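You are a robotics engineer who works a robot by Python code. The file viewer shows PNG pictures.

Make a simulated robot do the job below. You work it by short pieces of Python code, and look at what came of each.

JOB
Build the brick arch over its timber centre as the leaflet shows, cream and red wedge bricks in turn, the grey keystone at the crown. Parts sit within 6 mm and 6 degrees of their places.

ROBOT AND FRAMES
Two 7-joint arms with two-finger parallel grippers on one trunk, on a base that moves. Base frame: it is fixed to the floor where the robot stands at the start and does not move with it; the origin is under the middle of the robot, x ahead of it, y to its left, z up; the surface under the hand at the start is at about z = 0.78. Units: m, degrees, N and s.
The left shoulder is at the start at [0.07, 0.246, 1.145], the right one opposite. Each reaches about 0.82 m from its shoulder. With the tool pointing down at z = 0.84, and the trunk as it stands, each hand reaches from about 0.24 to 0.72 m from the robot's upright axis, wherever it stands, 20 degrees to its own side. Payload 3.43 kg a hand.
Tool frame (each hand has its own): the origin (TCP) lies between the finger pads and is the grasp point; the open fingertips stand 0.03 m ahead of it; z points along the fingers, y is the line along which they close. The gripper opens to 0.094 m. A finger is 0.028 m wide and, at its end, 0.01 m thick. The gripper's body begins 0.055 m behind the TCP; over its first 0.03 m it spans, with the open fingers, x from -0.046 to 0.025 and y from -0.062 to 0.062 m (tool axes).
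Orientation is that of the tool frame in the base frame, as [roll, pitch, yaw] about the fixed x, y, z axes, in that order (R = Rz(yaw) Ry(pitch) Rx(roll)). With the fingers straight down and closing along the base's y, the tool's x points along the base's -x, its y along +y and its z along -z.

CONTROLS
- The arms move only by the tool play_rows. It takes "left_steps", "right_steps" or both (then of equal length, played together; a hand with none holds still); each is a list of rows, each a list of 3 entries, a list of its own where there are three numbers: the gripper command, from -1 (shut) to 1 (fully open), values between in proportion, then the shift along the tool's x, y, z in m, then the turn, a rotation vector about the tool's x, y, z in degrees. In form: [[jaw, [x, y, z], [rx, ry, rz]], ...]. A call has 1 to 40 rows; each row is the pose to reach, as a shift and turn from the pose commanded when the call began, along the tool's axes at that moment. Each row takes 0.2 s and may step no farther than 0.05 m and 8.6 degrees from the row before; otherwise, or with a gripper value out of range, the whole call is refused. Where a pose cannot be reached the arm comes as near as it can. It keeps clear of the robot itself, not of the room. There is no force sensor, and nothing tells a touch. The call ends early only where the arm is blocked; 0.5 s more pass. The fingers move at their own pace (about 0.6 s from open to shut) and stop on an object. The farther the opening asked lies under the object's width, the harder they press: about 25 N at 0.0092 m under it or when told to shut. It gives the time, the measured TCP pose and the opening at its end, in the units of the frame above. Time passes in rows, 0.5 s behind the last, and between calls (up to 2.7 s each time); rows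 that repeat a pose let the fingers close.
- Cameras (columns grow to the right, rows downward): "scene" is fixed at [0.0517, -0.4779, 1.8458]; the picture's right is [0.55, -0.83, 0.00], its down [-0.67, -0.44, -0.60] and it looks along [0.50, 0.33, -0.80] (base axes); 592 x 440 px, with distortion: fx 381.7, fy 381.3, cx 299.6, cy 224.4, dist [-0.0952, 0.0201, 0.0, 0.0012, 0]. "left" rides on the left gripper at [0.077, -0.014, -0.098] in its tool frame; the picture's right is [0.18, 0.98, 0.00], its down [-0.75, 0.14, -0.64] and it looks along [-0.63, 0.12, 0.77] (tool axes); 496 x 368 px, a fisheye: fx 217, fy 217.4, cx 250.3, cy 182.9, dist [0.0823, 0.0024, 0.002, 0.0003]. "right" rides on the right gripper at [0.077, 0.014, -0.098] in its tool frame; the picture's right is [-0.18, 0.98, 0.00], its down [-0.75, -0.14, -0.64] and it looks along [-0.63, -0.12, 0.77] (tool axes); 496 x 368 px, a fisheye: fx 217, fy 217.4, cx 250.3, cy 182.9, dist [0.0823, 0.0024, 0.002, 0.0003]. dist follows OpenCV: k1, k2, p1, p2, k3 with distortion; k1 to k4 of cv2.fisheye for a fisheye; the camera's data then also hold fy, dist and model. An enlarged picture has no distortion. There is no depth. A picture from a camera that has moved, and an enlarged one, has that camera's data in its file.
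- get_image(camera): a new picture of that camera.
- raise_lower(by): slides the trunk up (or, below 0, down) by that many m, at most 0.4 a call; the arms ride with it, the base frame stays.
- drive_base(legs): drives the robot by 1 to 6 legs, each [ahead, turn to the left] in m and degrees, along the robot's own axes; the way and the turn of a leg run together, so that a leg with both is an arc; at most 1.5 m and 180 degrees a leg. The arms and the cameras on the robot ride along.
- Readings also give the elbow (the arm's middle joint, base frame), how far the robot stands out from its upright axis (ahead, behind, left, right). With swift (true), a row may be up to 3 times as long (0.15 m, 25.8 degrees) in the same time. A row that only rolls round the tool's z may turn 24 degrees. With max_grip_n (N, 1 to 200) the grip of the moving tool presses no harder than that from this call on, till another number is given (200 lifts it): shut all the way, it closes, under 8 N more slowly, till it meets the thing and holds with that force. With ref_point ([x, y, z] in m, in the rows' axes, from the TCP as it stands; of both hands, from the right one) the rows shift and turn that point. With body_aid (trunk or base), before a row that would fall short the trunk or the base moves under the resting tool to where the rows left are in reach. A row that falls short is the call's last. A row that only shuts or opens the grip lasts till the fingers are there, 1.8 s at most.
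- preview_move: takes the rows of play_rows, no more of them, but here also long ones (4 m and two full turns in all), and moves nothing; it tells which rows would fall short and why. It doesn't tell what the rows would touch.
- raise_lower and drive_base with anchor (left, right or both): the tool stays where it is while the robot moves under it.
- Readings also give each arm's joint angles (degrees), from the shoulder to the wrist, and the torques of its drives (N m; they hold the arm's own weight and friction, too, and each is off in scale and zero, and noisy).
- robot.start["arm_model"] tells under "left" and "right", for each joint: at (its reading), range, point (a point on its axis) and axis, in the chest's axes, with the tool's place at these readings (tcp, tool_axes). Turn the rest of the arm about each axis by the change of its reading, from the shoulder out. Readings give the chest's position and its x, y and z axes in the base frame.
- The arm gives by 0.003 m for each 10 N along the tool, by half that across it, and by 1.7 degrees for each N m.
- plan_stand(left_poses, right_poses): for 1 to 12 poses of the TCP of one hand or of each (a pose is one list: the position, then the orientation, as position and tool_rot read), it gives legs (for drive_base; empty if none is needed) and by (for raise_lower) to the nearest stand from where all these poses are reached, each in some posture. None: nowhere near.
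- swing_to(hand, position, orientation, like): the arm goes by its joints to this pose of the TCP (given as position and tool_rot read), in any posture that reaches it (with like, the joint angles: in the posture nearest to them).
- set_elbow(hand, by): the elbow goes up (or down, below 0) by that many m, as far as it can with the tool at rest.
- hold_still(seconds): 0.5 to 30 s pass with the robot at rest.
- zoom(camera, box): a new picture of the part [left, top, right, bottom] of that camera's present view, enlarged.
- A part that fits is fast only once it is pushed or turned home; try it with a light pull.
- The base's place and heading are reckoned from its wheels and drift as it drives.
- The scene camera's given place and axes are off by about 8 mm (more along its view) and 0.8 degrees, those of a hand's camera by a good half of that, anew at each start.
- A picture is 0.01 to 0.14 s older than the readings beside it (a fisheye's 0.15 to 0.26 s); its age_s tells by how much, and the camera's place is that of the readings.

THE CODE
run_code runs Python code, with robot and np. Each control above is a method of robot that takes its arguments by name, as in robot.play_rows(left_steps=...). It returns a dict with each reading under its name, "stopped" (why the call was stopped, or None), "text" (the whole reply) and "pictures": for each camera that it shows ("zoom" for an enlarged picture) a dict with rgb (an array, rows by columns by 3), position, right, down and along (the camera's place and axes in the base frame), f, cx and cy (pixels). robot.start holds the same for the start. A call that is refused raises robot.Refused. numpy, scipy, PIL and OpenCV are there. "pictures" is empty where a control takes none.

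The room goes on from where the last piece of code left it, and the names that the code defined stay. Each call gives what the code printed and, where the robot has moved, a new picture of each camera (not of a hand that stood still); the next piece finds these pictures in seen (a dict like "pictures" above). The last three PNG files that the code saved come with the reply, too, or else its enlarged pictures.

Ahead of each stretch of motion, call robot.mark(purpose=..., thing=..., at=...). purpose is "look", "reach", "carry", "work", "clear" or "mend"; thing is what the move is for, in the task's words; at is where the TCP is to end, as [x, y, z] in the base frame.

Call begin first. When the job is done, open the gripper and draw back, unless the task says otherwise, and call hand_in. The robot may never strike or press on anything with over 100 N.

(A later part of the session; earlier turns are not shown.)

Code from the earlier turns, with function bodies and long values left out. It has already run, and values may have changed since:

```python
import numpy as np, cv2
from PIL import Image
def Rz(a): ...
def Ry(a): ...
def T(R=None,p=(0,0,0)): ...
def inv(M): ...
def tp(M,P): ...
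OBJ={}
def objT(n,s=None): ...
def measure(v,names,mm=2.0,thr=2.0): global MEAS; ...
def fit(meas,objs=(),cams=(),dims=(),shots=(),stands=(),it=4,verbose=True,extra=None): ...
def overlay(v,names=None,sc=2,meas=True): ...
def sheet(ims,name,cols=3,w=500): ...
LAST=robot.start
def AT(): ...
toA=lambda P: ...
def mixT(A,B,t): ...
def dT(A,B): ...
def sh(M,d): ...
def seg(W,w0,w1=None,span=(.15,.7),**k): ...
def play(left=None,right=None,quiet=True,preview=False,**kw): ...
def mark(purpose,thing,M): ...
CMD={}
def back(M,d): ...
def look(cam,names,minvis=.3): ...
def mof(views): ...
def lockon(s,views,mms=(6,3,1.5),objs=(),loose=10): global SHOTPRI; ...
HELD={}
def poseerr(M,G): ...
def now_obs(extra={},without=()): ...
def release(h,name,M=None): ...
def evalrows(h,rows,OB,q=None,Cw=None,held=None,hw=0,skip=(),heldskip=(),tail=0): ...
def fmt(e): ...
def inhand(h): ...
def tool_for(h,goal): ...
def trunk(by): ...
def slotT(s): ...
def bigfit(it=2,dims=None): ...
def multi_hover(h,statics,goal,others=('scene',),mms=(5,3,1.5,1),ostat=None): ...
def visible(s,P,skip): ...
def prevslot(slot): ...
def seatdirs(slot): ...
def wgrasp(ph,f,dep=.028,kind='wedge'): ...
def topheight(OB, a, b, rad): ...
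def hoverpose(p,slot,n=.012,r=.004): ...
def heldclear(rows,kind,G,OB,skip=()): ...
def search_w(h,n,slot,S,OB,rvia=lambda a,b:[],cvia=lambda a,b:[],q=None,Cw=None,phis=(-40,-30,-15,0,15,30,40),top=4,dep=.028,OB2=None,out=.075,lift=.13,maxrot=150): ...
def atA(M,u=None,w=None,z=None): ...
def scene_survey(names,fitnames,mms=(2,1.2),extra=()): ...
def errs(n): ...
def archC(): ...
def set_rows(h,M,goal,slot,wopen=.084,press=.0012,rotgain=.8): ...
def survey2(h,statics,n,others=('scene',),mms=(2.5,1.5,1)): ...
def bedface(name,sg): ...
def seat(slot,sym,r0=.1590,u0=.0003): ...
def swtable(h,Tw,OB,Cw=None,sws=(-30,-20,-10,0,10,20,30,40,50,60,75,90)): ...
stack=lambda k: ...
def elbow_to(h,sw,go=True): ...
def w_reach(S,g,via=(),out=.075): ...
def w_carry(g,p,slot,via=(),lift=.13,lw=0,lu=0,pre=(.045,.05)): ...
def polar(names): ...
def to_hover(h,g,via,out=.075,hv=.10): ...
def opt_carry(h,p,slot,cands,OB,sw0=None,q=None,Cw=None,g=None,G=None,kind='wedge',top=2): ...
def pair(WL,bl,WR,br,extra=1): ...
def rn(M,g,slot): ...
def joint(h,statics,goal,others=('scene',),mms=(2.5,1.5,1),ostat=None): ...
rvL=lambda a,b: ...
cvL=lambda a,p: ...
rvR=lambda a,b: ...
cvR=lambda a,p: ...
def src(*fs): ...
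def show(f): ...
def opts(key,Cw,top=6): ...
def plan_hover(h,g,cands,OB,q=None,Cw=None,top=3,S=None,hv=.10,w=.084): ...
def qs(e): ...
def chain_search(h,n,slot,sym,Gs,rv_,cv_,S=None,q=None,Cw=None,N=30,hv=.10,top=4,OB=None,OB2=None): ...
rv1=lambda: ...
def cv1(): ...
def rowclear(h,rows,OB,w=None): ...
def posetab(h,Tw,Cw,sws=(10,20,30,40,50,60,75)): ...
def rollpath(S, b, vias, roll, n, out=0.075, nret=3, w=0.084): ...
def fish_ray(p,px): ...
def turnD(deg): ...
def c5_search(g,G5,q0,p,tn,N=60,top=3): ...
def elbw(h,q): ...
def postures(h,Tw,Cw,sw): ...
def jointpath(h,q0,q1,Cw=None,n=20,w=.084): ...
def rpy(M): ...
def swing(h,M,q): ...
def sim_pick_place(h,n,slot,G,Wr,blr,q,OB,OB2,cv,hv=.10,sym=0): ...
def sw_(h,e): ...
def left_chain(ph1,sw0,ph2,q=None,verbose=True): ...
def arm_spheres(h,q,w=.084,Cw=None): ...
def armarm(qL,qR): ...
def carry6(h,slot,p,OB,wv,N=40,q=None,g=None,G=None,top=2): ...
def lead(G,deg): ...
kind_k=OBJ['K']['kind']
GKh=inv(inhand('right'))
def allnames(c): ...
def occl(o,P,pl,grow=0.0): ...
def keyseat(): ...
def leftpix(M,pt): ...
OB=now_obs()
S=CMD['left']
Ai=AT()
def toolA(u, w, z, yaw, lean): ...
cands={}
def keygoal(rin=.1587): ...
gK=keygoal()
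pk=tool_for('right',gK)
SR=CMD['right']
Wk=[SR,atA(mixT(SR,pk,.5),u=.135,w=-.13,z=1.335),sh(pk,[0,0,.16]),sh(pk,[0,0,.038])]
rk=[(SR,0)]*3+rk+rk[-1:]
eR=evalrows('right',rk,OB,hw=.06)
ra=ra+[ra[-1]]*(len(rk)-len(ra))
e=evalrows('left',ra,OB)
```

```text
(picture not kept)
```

```python
STR=['WR6','WR5','WR4','WR3','WR2','CTp','PL']
M0,s0=joint('right',STR,gK,others=())
dv,da=poseerr(M0,objT(HELD['right'],s0))
if np.abs(dv).max()<1.5 and np.abs(da).max()<.6:
    mark('carry','grey keystone',pk)
    r=play(left=ra,right=rk)
    STR=['WR6','WR5','WL6','WL5','CTp','PL'];STL=['WL6','WL5','WL4','WL3','WR6','WR5','WR4','CTp','PL']
    MK,sK=joint('right',STR,gK,others=('scene','left'),ostat=STL)
    sheet([overlay(v) for v in sK['hv']],'z.png',2,450)
```

```text
n 729 median mm 0.227 inl 0.77
right e [ 0.6269  0.713   0.2432 -0.0501 -0.1228  0.0602]
n 924 median mm 0.174 inl 0.82
err (array([ 188.49, -201.24,   38.62]), array([0.16, 0.38, 0.79])) sd [0.17 0.19 0.22 0.09 0.07 0.14] vs inhand (array([ 0.49, -0.59,  0.15]), array([ 0.  , -0.12,  0.06])) [('r', 102), ('r', 93)] e [ 0.5  0.7  0.2 -0.  -0.1  0. ]
left t 227.9 at [-0.0902  0.1995  1.251 ] off mm [-0.2 -0.5  1. ] deg [-0.05  0.19 -0.21] w 0.0844 q [ 155.   54.   47.  106.  -10. -107.  -23.] sw 68 chest z 1.2302
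right t 227.9 at [ 0.0004 -0.0002  1.2374] off mm [ 0.3 -0.2 -1.1] deg [0.2  0.1  0.24] w 0.0605 q [155.  -1.  45.  86.  10. -90.   5.] sw 18 chest z 1.2302
n 156 median mm 0.124 inl 1.00
right e [-0.5692  0.1566  0.7852  0.0496 -0.018  -0.0179]
n 968 median mm 0.128 inl 0.92
left e [ 1.4684 -0.3248  0.6082 -0.0522  0.0515  0.0731]
n 1278 median mm 0.115 inl 0.94
err (array([-0.01,  0.75, 37.47]), array([0.36, 0.12, 0.4 ])) sd [0.3  0.14 0.3  0.11 0.17 0.13] vs inhand (array([ 0.4 , -0.25,  0.27]), array([ 0.15, -0.05,  0.18])) [('r', 69), ('r', 60), ('l', 25)] e [-0.5  0.2  0.2  0.  -0.  -0. ]
at 228 s; pictures: scene, right, left, z.png
```

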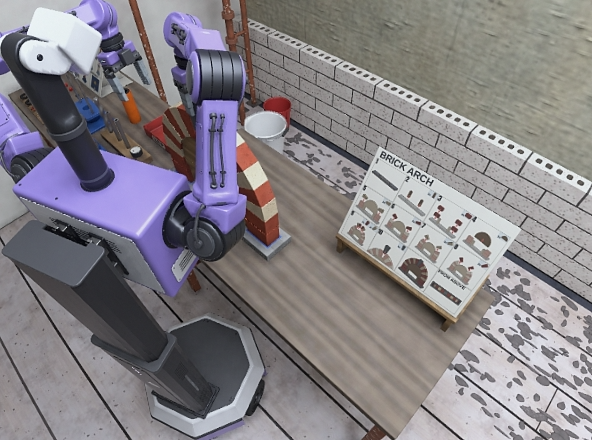

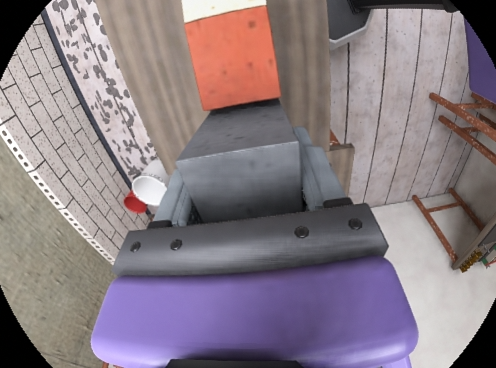

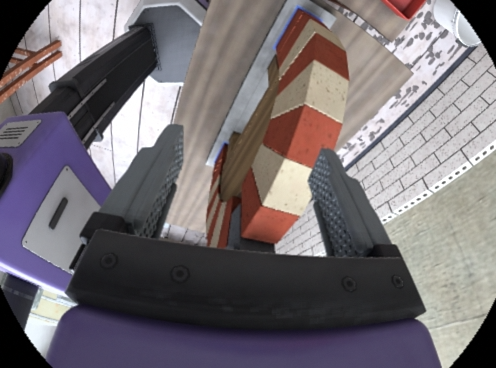

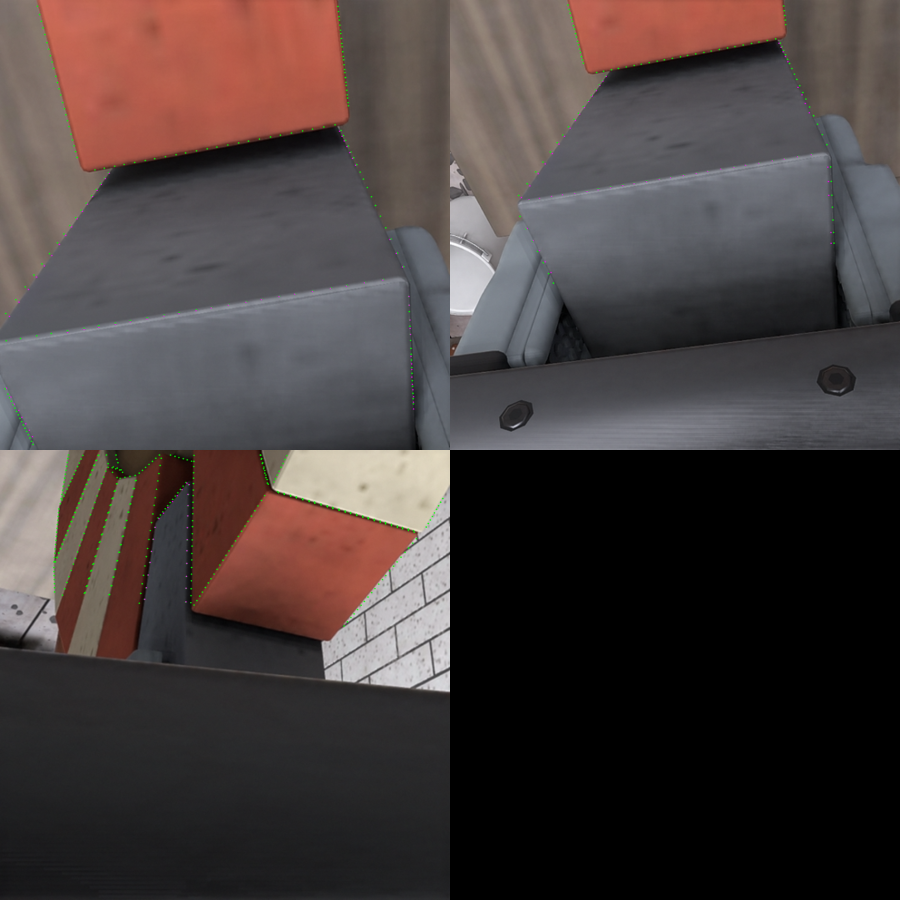

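```python
g_=gK.copy();g_[:3,:3]=mixT(MK,gK,.7)[:3,:3];Gc=g_@inv(MK)@CMD['right']
rows=seg([CMD['right'],sh(Gc,[0,0,.02]),sh(Gc,[0,0,-.0025])],0,blend=.004,v=.04,v0=.02,v1=.005,w=8,k1=1.5);rows=rows+rows[-1:]
print([round((m[2,3]-Gc[2,3])*1000,1) for m,w in rows])
tq0=np.array(LAST['right_joint torques'])
r=play(right=rows)
print(np.round(np.array(LAST['right_joint torques'])-tq0,2))
MK2,sK=joint('right',STR,gK,others=('scene','left'),ostat=STL)
sheet([overlay(v) for v in sK['hv']],'z.png',2,450)
```

```text
[np.float64(30.5), np.float64(23.0), np.float64(15.5), np.float64(8.0), np.float64(1.9), np.float64(-1.1), np.float64(-2.5), np.float64(-2.5)]
right t 229.6 at [-0.0005  0.0003  1.2023] off mm [-0.4  0.7  3.8] deg [ 0.25 -0.01  0.32] w 0.0605 q [154.  -2.  44.  90.   6. -83.   3.] sw 18 chest z 1.2316
[-2.01 -1.2  -1.47  3.85  0.02 -0.28  0.11]
n 152 median mm 0.064 inl 1.00
right e [-0.1565 -0.6476  0.1787  0.0272 -0.0038 -0.0077]
n 961 median mm 0.147 inl 0.92
left e [ 1.1606  0.1984  0.1558  0.0688 -0.0125  0.0796]
n 1240 median mm 0.127 inl 0.94
err (array([0.04, 0.51, 1.57]), array([ 0.38, -0.1 ,  0.09])) sd [0.55 0.18 0.33 0.11 0.27 0.13] vs inhand (array([0.35, 0.27, 0.4 ]), array([ 0.36, -0.05,  0.05])) [('r', 49), ('r', 47), ('l', 31)] e [-0.1 -0.7  0.   0.  -0.   0. ]
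at 230 s; pictures: scene, right, z.png
```

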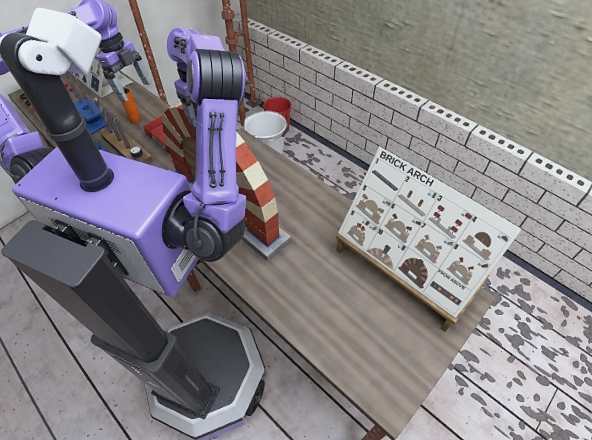

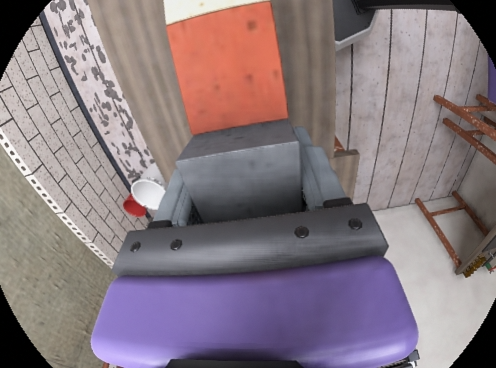

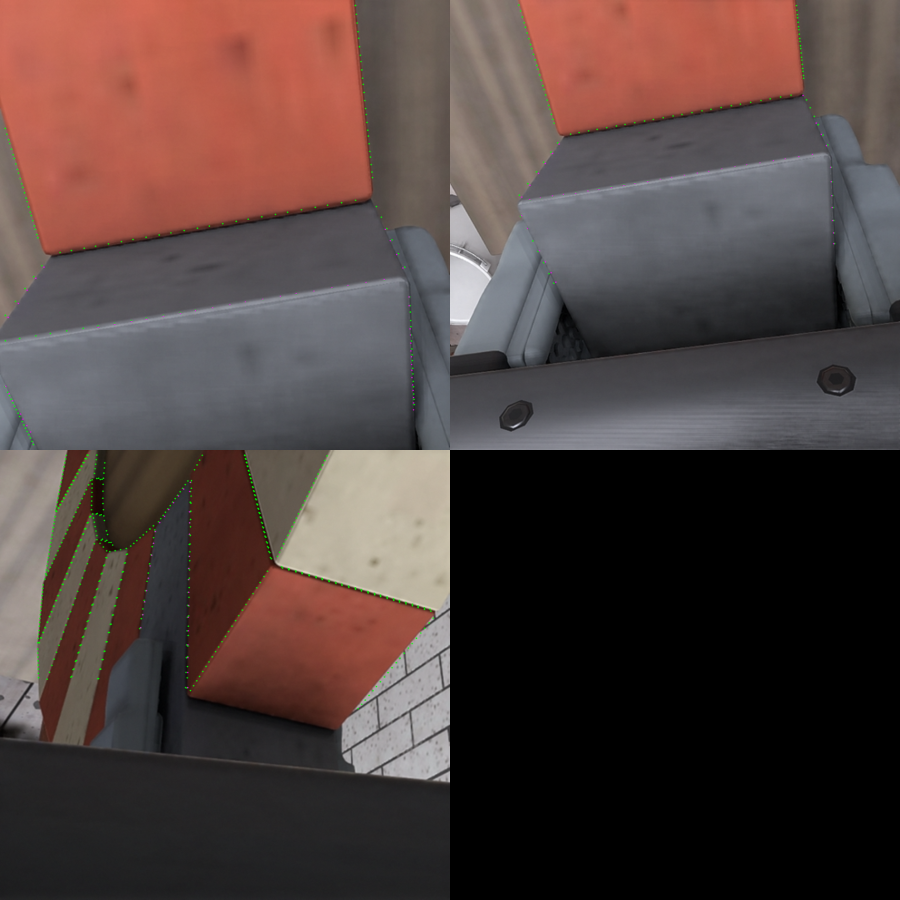

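```python
S=sh(CMD['right'],[0,0,.0025]);OB=now_obs(extra={'Kp':(kind_k,MK2)})
m=atA(S,u=.15,w=-.24,z=1.27)
ret=seg([S,sh(S,[0,0,.10]),atA(S,u=.09,w=-.13,z=1.315),m],.084,blend=[0,.025,.06,0],v1=.03)
rows=[(S,0),(S,.084)]+ret+ret[-1:]
e=evalrows('right',rows[1:],OB);cl_=rowclear('right',rows[1:],OB);print(fmt(e),cl_)
r=play(right=rows,preview=True)
if e['err']<.001 and min(cl_)>=9 and min(cl_[5:])>=25:
    mark('clear','grey keystone',m)
    r=play(right=rows)
    release('right','Kp',MK2)
Image.fromarray(np.zeros((8,8,3),np.uint8)).save('z.png')
```

```text
n14 err0.000 mg10 dq8 tr159 q4 80 arm 0.137 Kp hand 0.012 Kp q [160, 31, 28, 91, -4, -103, -11] [11, 11, 12, 26, 45, 49, 66, 91, 107, 117, 125, 132, 136, 136]
every row is in reach
right t 233.8 at [ 0.1513 -0.2414  1.2684] off mm [ 1.3 -1.4 -1.6] deg [ 0.15  0.09 -0.18] w 0.0843 q [ 160.   31.   28.   91.   -4. -103.  -11.] sw 42 chest z 1.2309
at 234 s; pictures: scene, right, z.png
```

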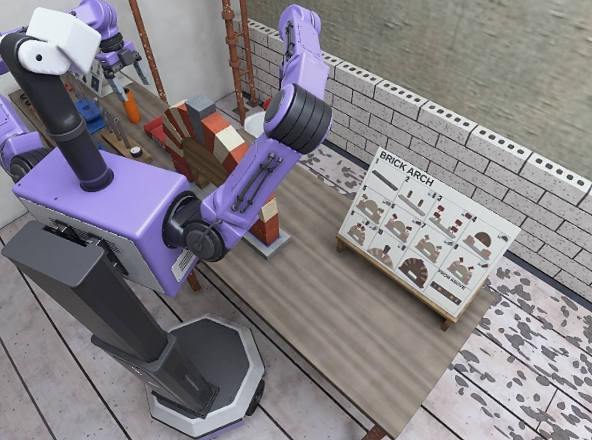

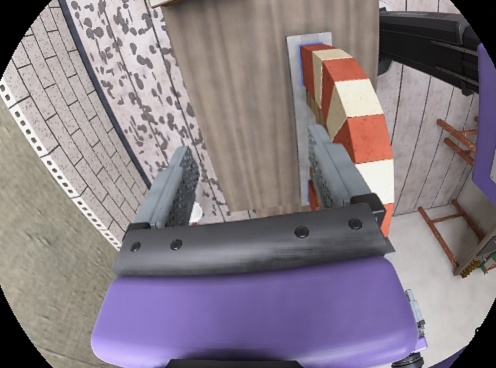

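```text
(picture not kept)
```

```python
WS=['WL%d'%i for i in range(1,7)]+['Kp']+['WR%d'%i for i in range(6,0,-1)];PS=['PL1','PL2','PR1','PR2']
sl,vl=look('left',WS+PS+['CTp','PL'],.12);lockon(sl,vl,mms=(3,1.5),loose=2)
sr,vr=look('right',WS+PS+['CTp','PL'],.12);lockon(sr,vr,mms=(3,1.5),loose=2)
ss,vs=look('scene',WS+PS+['CTp','PL'],.12);V=vl+vr+vs
before={n:objT(n).copy() for n in WS+PS+['CTp']};keepq={n:OBJ[n]['q'].copy() for n in before}
def stay(): return np.concatenate([(OBJ[n]['q']-keepq[n])/np.r_[[.003]*3,[.03]*3][:len(keepq[n])] for n in WS])
for mm in (3,1.5,1.0):
    for v in V: measure(v,[v['for']],mm)
    fit(mof(V),objs=WS,shots=[sl['id'],sr['id']],verbose=mm==1.0,extra=stay)
for n in WS: print(n,'moved',poseerr(objT(n),before[n]),'| vs place',errs(n) if n!='Kp' else poseerr(objT(n),slotT('K')),[v['cam'][0] for v in V if v['for']==n])
polar(WS)
for n in PS+['TL','TR']: print(n,errs(n))
print('CTp',poseerr(objT('CTp'),slotT('CT')))
for v in V:
    if v['for'] in PS+['CTp']: print(v['for'],v['cam'],sum(len(m['t']) for m in mof([v])),end='; ')
z1=robot.zoom(camera='scene',box=[135,85,315,265])['pictures']['zoom']['rgb'];z2=robot.zoom(camera='scene',box=[335,140,530,325])['pictures']['zoom']['rgb']
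Image.fromarray(z1).resize((z1.shape[1]*2,z1.shape[0]*2),Image.BICUBIC).save('a.png');Image.fromarray(z2).resize((z2.shape[1]*2,z2.shape[0]*2),Image.BICUBIC).save('b.png')
sheet([overlay(v) for v in V if v['for'] in ('Kp','PR1','PL1','CTp')][:9],'z.png',3,380)
```

```text
n 1634 median mm 0.167 inl 0.88
left e [ 0.356  -0.3321  0.192   0.0455  0.0311  0.0537]
n 898 median mm 0.191 inl 0.81
right e [ 0.4347  0.1656 -0.6951 -0.0538 -0.1882  0.0992]
n 3821 median mm 0.130 inl 0.96
WL1 moved (array([ 0.68, -0.17,  0.11]), array([0.83, 0.89, 0.75])) | vs place (array([0.07, 0.26, 0.41]), array([0.49, 0.9 , 0.48])) ['l', 's']
WL2 moved (array([-0.13,  0.17,  0.25]), array([0.44, 0.24, 0.03])) | vs place (array([0.47, 0.03, 0.01]), array([0.59, 0.15, 0.23])) ['l', 's']
WL3 moved (array([-0.15, -0.31,  0.53]), array([0.22, 0.85, 0.48])) | vs place (array([-0.46, -0.38,  0.66]), array([0.04, 0.66, 0.74])) ['l', 's']
WL4 moved (array([-0.14,  0.1 , -0.11]), array([0.59, 0.15, 0.27])) | vs place (array([ 0.09, -0.25,  0.46]), array([-0.09, -0.22,  0.05])) ['l', 's']
WL5 moved (array([-0.03,  0.2 , -0.54]), array([0.57, 0.31, 0.32])) | vs place (array([-0.  , -0.37,  0.54]), array([-0.05, -0.07,  0.49])) ['l', 's']
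WL6 moved (array([-0.46, -0.46,  0.27]), array([-0.13, -0.15, -1.2 ])) | vs place (array([-0.05, -0.91,  0.87]), array([-0.76, -0.52, -0.63])) ['l', 's']
Kp moved (array([ 0.26, -0.83, -0.64]), array([-0.02, -0.22,  0.25])) | vs place (array([ 0.4 , -0.55,  1.21]), array([ 0.36, -0.32,  0.34])) ['l', 's']
WR6 moved (array([ 0.22, -0.45,  0.36]), array([ 0.01, -0.22, -0.19])) | vs place (array([ 0.48, -0.45,  0.66]), array([ 0.49, -0.34,  0.02])) ['l', 's']
WR5 moved (array([0.09, 0.28, 0.41]), array([ 0.37, -0.02, -0.11])) | vs place (array([ 0.2 , -0.34,  0.56]), array([ 0.14, -0.08, -0.36])) ['l', 'r', 's']
WR4 moved (array([-0.1 ,  0.72,  1.07]), array([0.33, 0.29, 0.  ])) | vs place (array([-0.39,  0.17,  1.46]), array([ 0.29,  0.21, -0.05])) ['l', 'r', 's']
WR3 moved (array([-0.77, -0.18,  0.01]), array([-0.18,  0.05,  0.42])) | vs place (array([-0.47, -0.43,  0.08]), array([-0.42, -0.24,  0.34])) ['l', 'r']
WR2 moved (array([-0.54, -0.17,  0.05]), array([-1.03, -0.13,  0.45])) | vs place (array([-0.48, -0.76,  0.52]), array([-0.63, -0.2 ,  0.53])) ['l', 'r']
WR1 moved (array([-0.55, -0.33, -0.14]), array([-0.58,  0.06,  0.34])) | vs place (array([ 0.59, -0.57,  0.08]), array([-0.21, -0.03,  0.19])) ['l', 'r', 's']
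WL1: radial +0.31 toward-crown +0.80 u -0.24 mm | angle [0.49 0.9  0.48] | gap to centre 1.19
WL2: radial +0.03 toward-crown +0.51 u +0.33 mm | angle [0.59 0.15 0.23] | gap to centre 0.80
WL3: radial +0.06 toward-crown +0.80 u -0.66 mm | angle [0.04 0.66 0.74] | gap to centre 0.69
WL4: radial +0.17 toward-crown +0.41 u -0.08 mm | angle [-0.09 -0.22  0.05] | gap to centre 0.68
WL5: radial +0.31 toward-crown +0.54 u -0.25 mm | angle [-0.05 -0.07  0.49] | gap to centre 0.69
WL6: radial +0.62 toward-crown +0.42 u -0.36 mm | angle [-0.76 -0.52 -0.63] | gap to centre 0.90
Kp: radial +1.21 toward-crown -0.86 u +0.12 mm | angle [ 0.36 -0.32  0.34] | gap to centre 1.39
WR6: radial +0.75 toward-crown -0.70 u +0.20 mm | angle [ 0.49 -0.34  0.02] | gap to centre 0.86
WR5: radial +0.66 toward-crown -0.15 u -0.01 mm | angle [ 0.14 -0.08 -0.36] | gap to centre 0.72
WR4: radial +0.98 toward-crown +0.84 u -0.28 mm | angle [ 0.29  0.21 -0.05] | gap to centre 1.04
WR3: radial +0.40 toward-crown +0.19 u -0.34 mm | angle [-0.42 -0.24  0.34] | gap to centre 0.48
WR2: radial +0.89 toward-crown +0.76 u -0.11 mm | angle [-0.63 -0.2   0.53] | gap to centre 1.02
WR1: radial +0.58 toward-crown +0.19 u +0.76 mm | angle [-0.21 -0.03  0.19] | gap to centre 0.78
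PL1 (array([-0.27,  0.34,  0.14]), array([ 0.26, -0.15,  0.09]))
PL2 (array([ 0.07, -0.76,  0.29]), array([ 0.17,  0.1 , -0.39]))
PR1 (array([-0.43,  0.24, -0.08]), array([ 0.23, -0.28, -0.23]))
PR2 (array([ 0.68, -0.14,  0.15]), array([-0.09, -0.09, -0.07]))
TL (array([0.23, 0.12, 0.16]), array([ 0.48, -0.1 ,  0.05]))
TR (array([0.63, 0.38, 0.19]), array([ 0.3 , -0.08, -0.27]))
CTp (array([ 0.71, -0.31,  0.43]), array([ 0.07,  0.  , -0.05]))
PL1 left 77; PL2 left 48; PR1 left 85; PR2 left 85; CTp left 35; CTp left 31; PL1 right 37; PL2 right 16; PR1 right 61; PR2 right 55; PL1 scene 48; PL2 scene 53; PR1 scene 81; PR2 scene 65; CTp scene 21; CTp scene 27;
at 234 s; pictures: a.png, b.png, z.png
```

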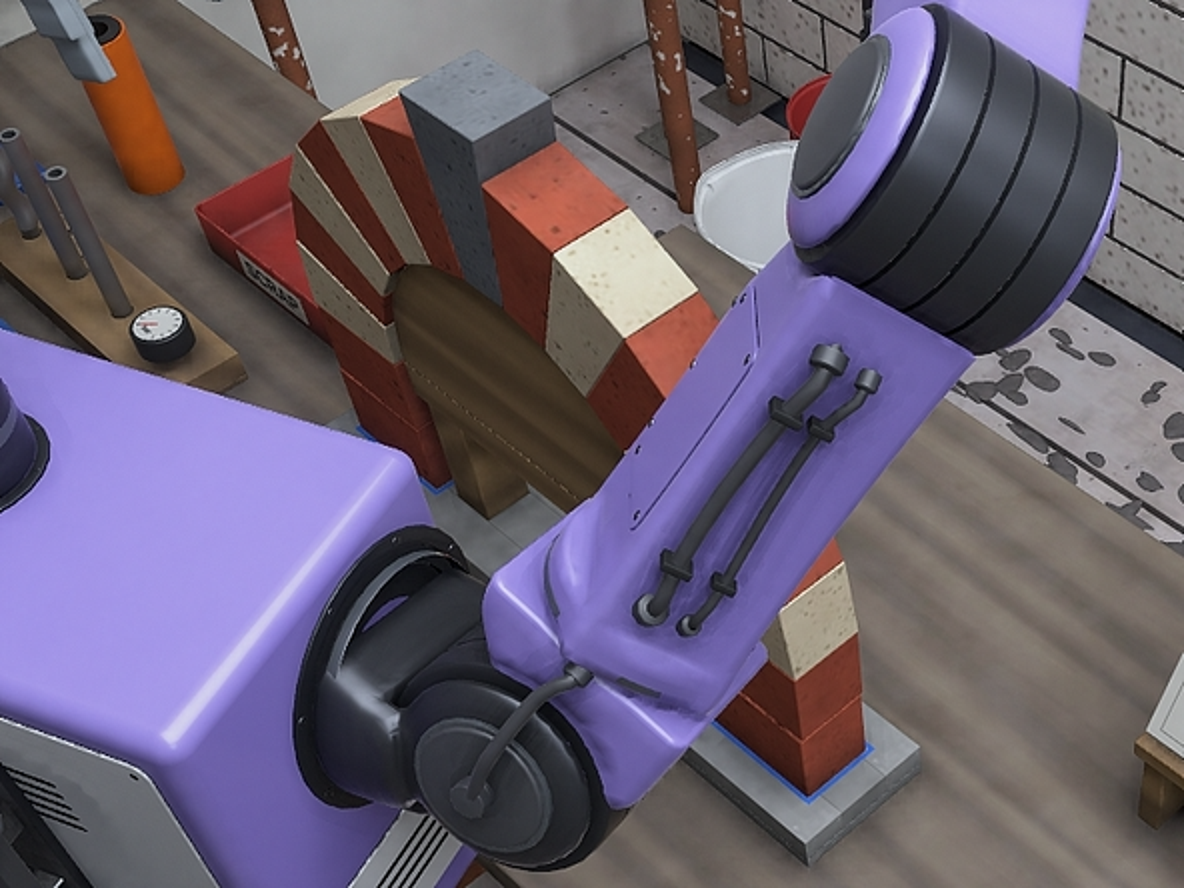

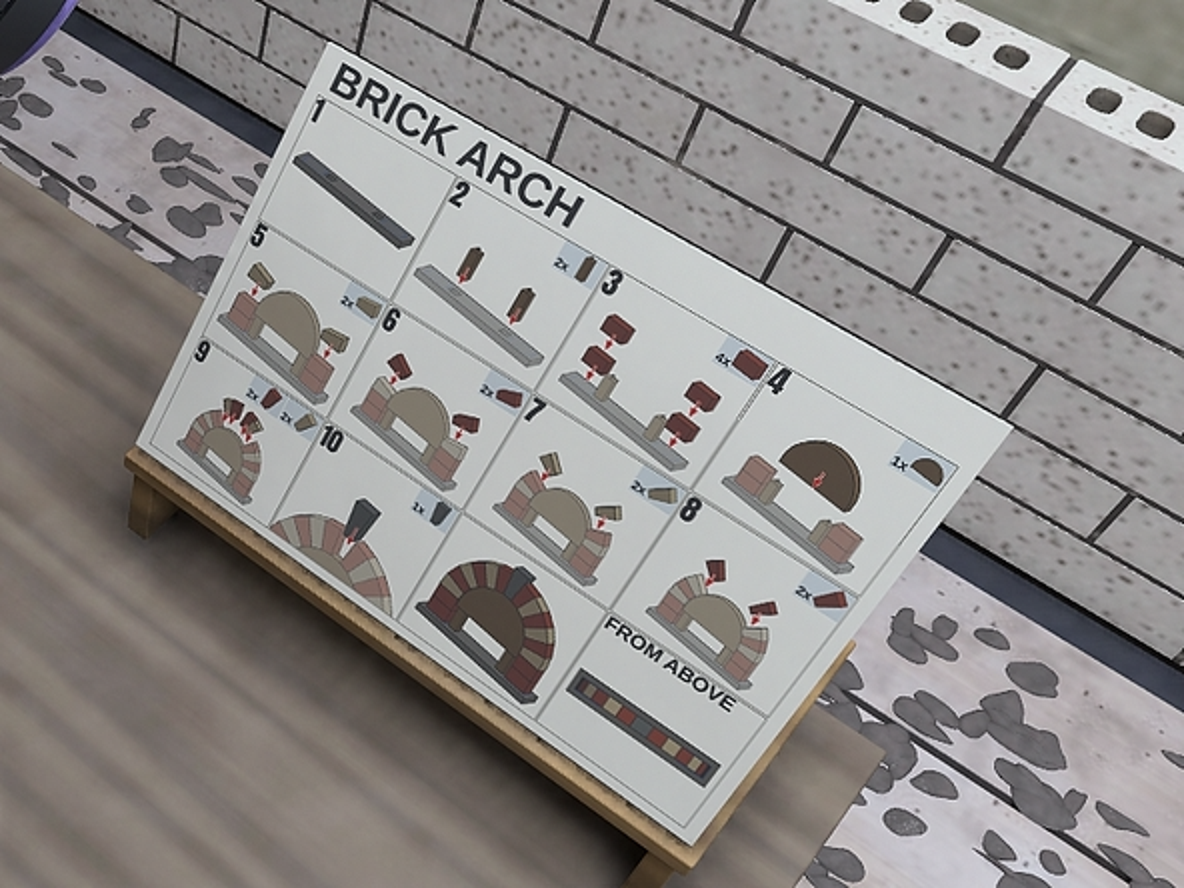

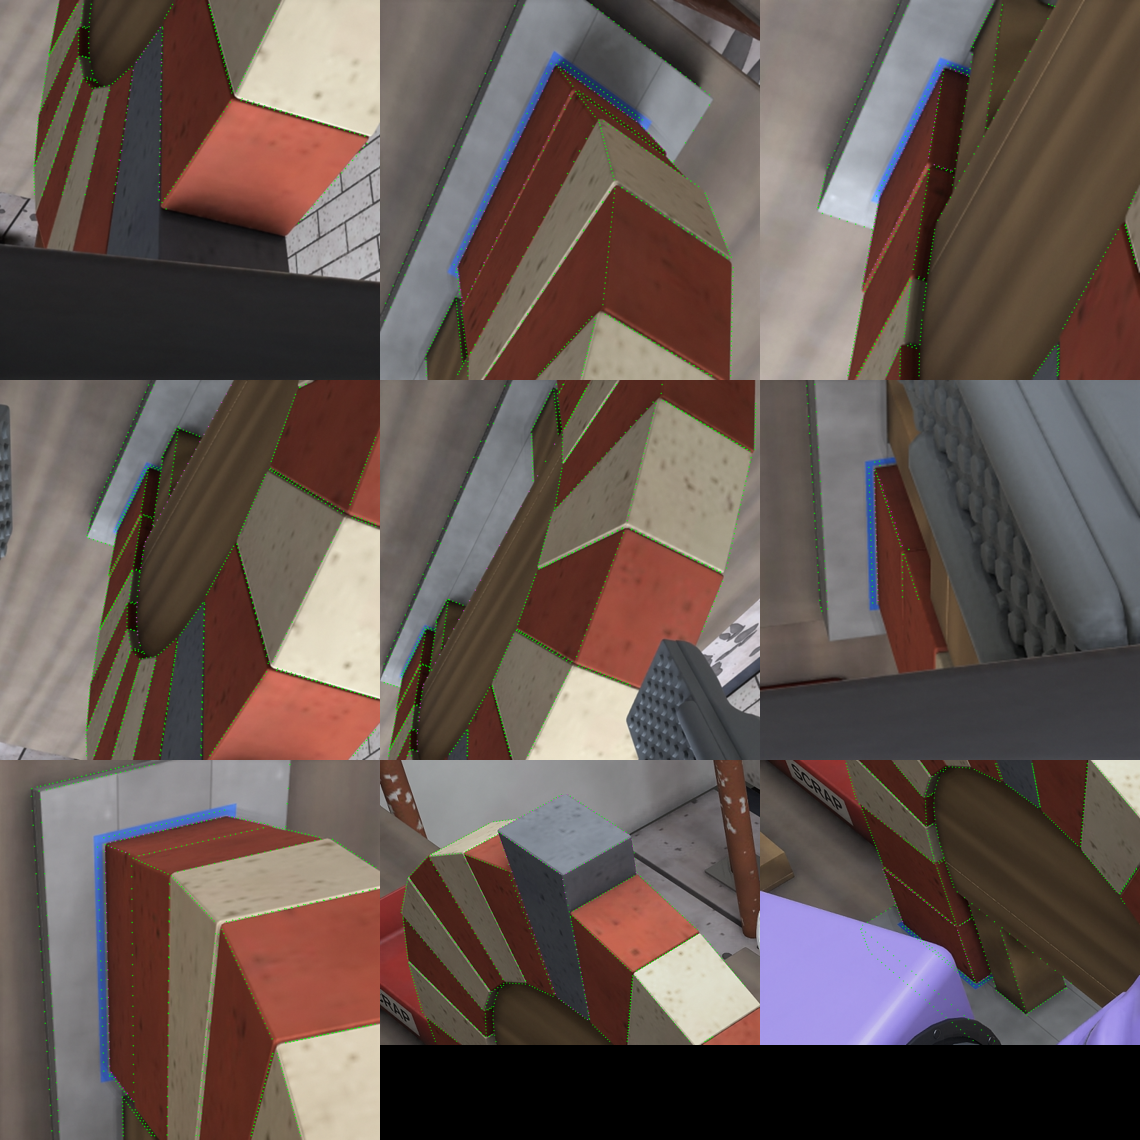

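```python
a0=robot.start['pictures']['scene']['rgb'];a1=robot.get_image(camera='scene')['pictures']['scene']['rgb']
im=Image.fromarray(np.concatenate([a0,a1],1));im.resize((int(im.width*1.5),int(im.height*1.5)),Image.BICUBIC).save('z.png')
print(LAST['left_width'],LAST['right_width'])
```

```text
0.0844 0.0843
at 234 s; pictures: z.png
```

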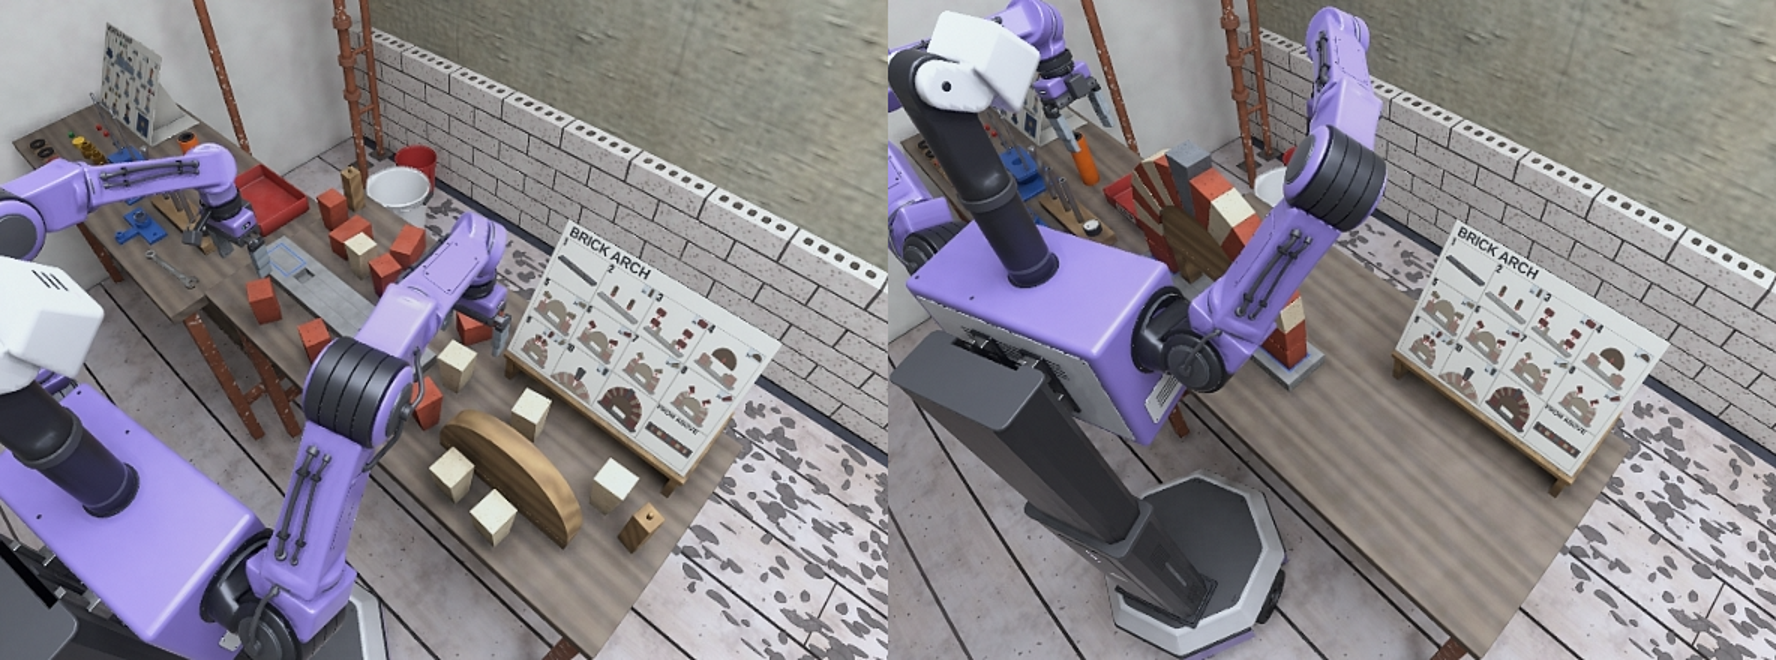

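Request:
hand_in()

```text
Handed in.
```

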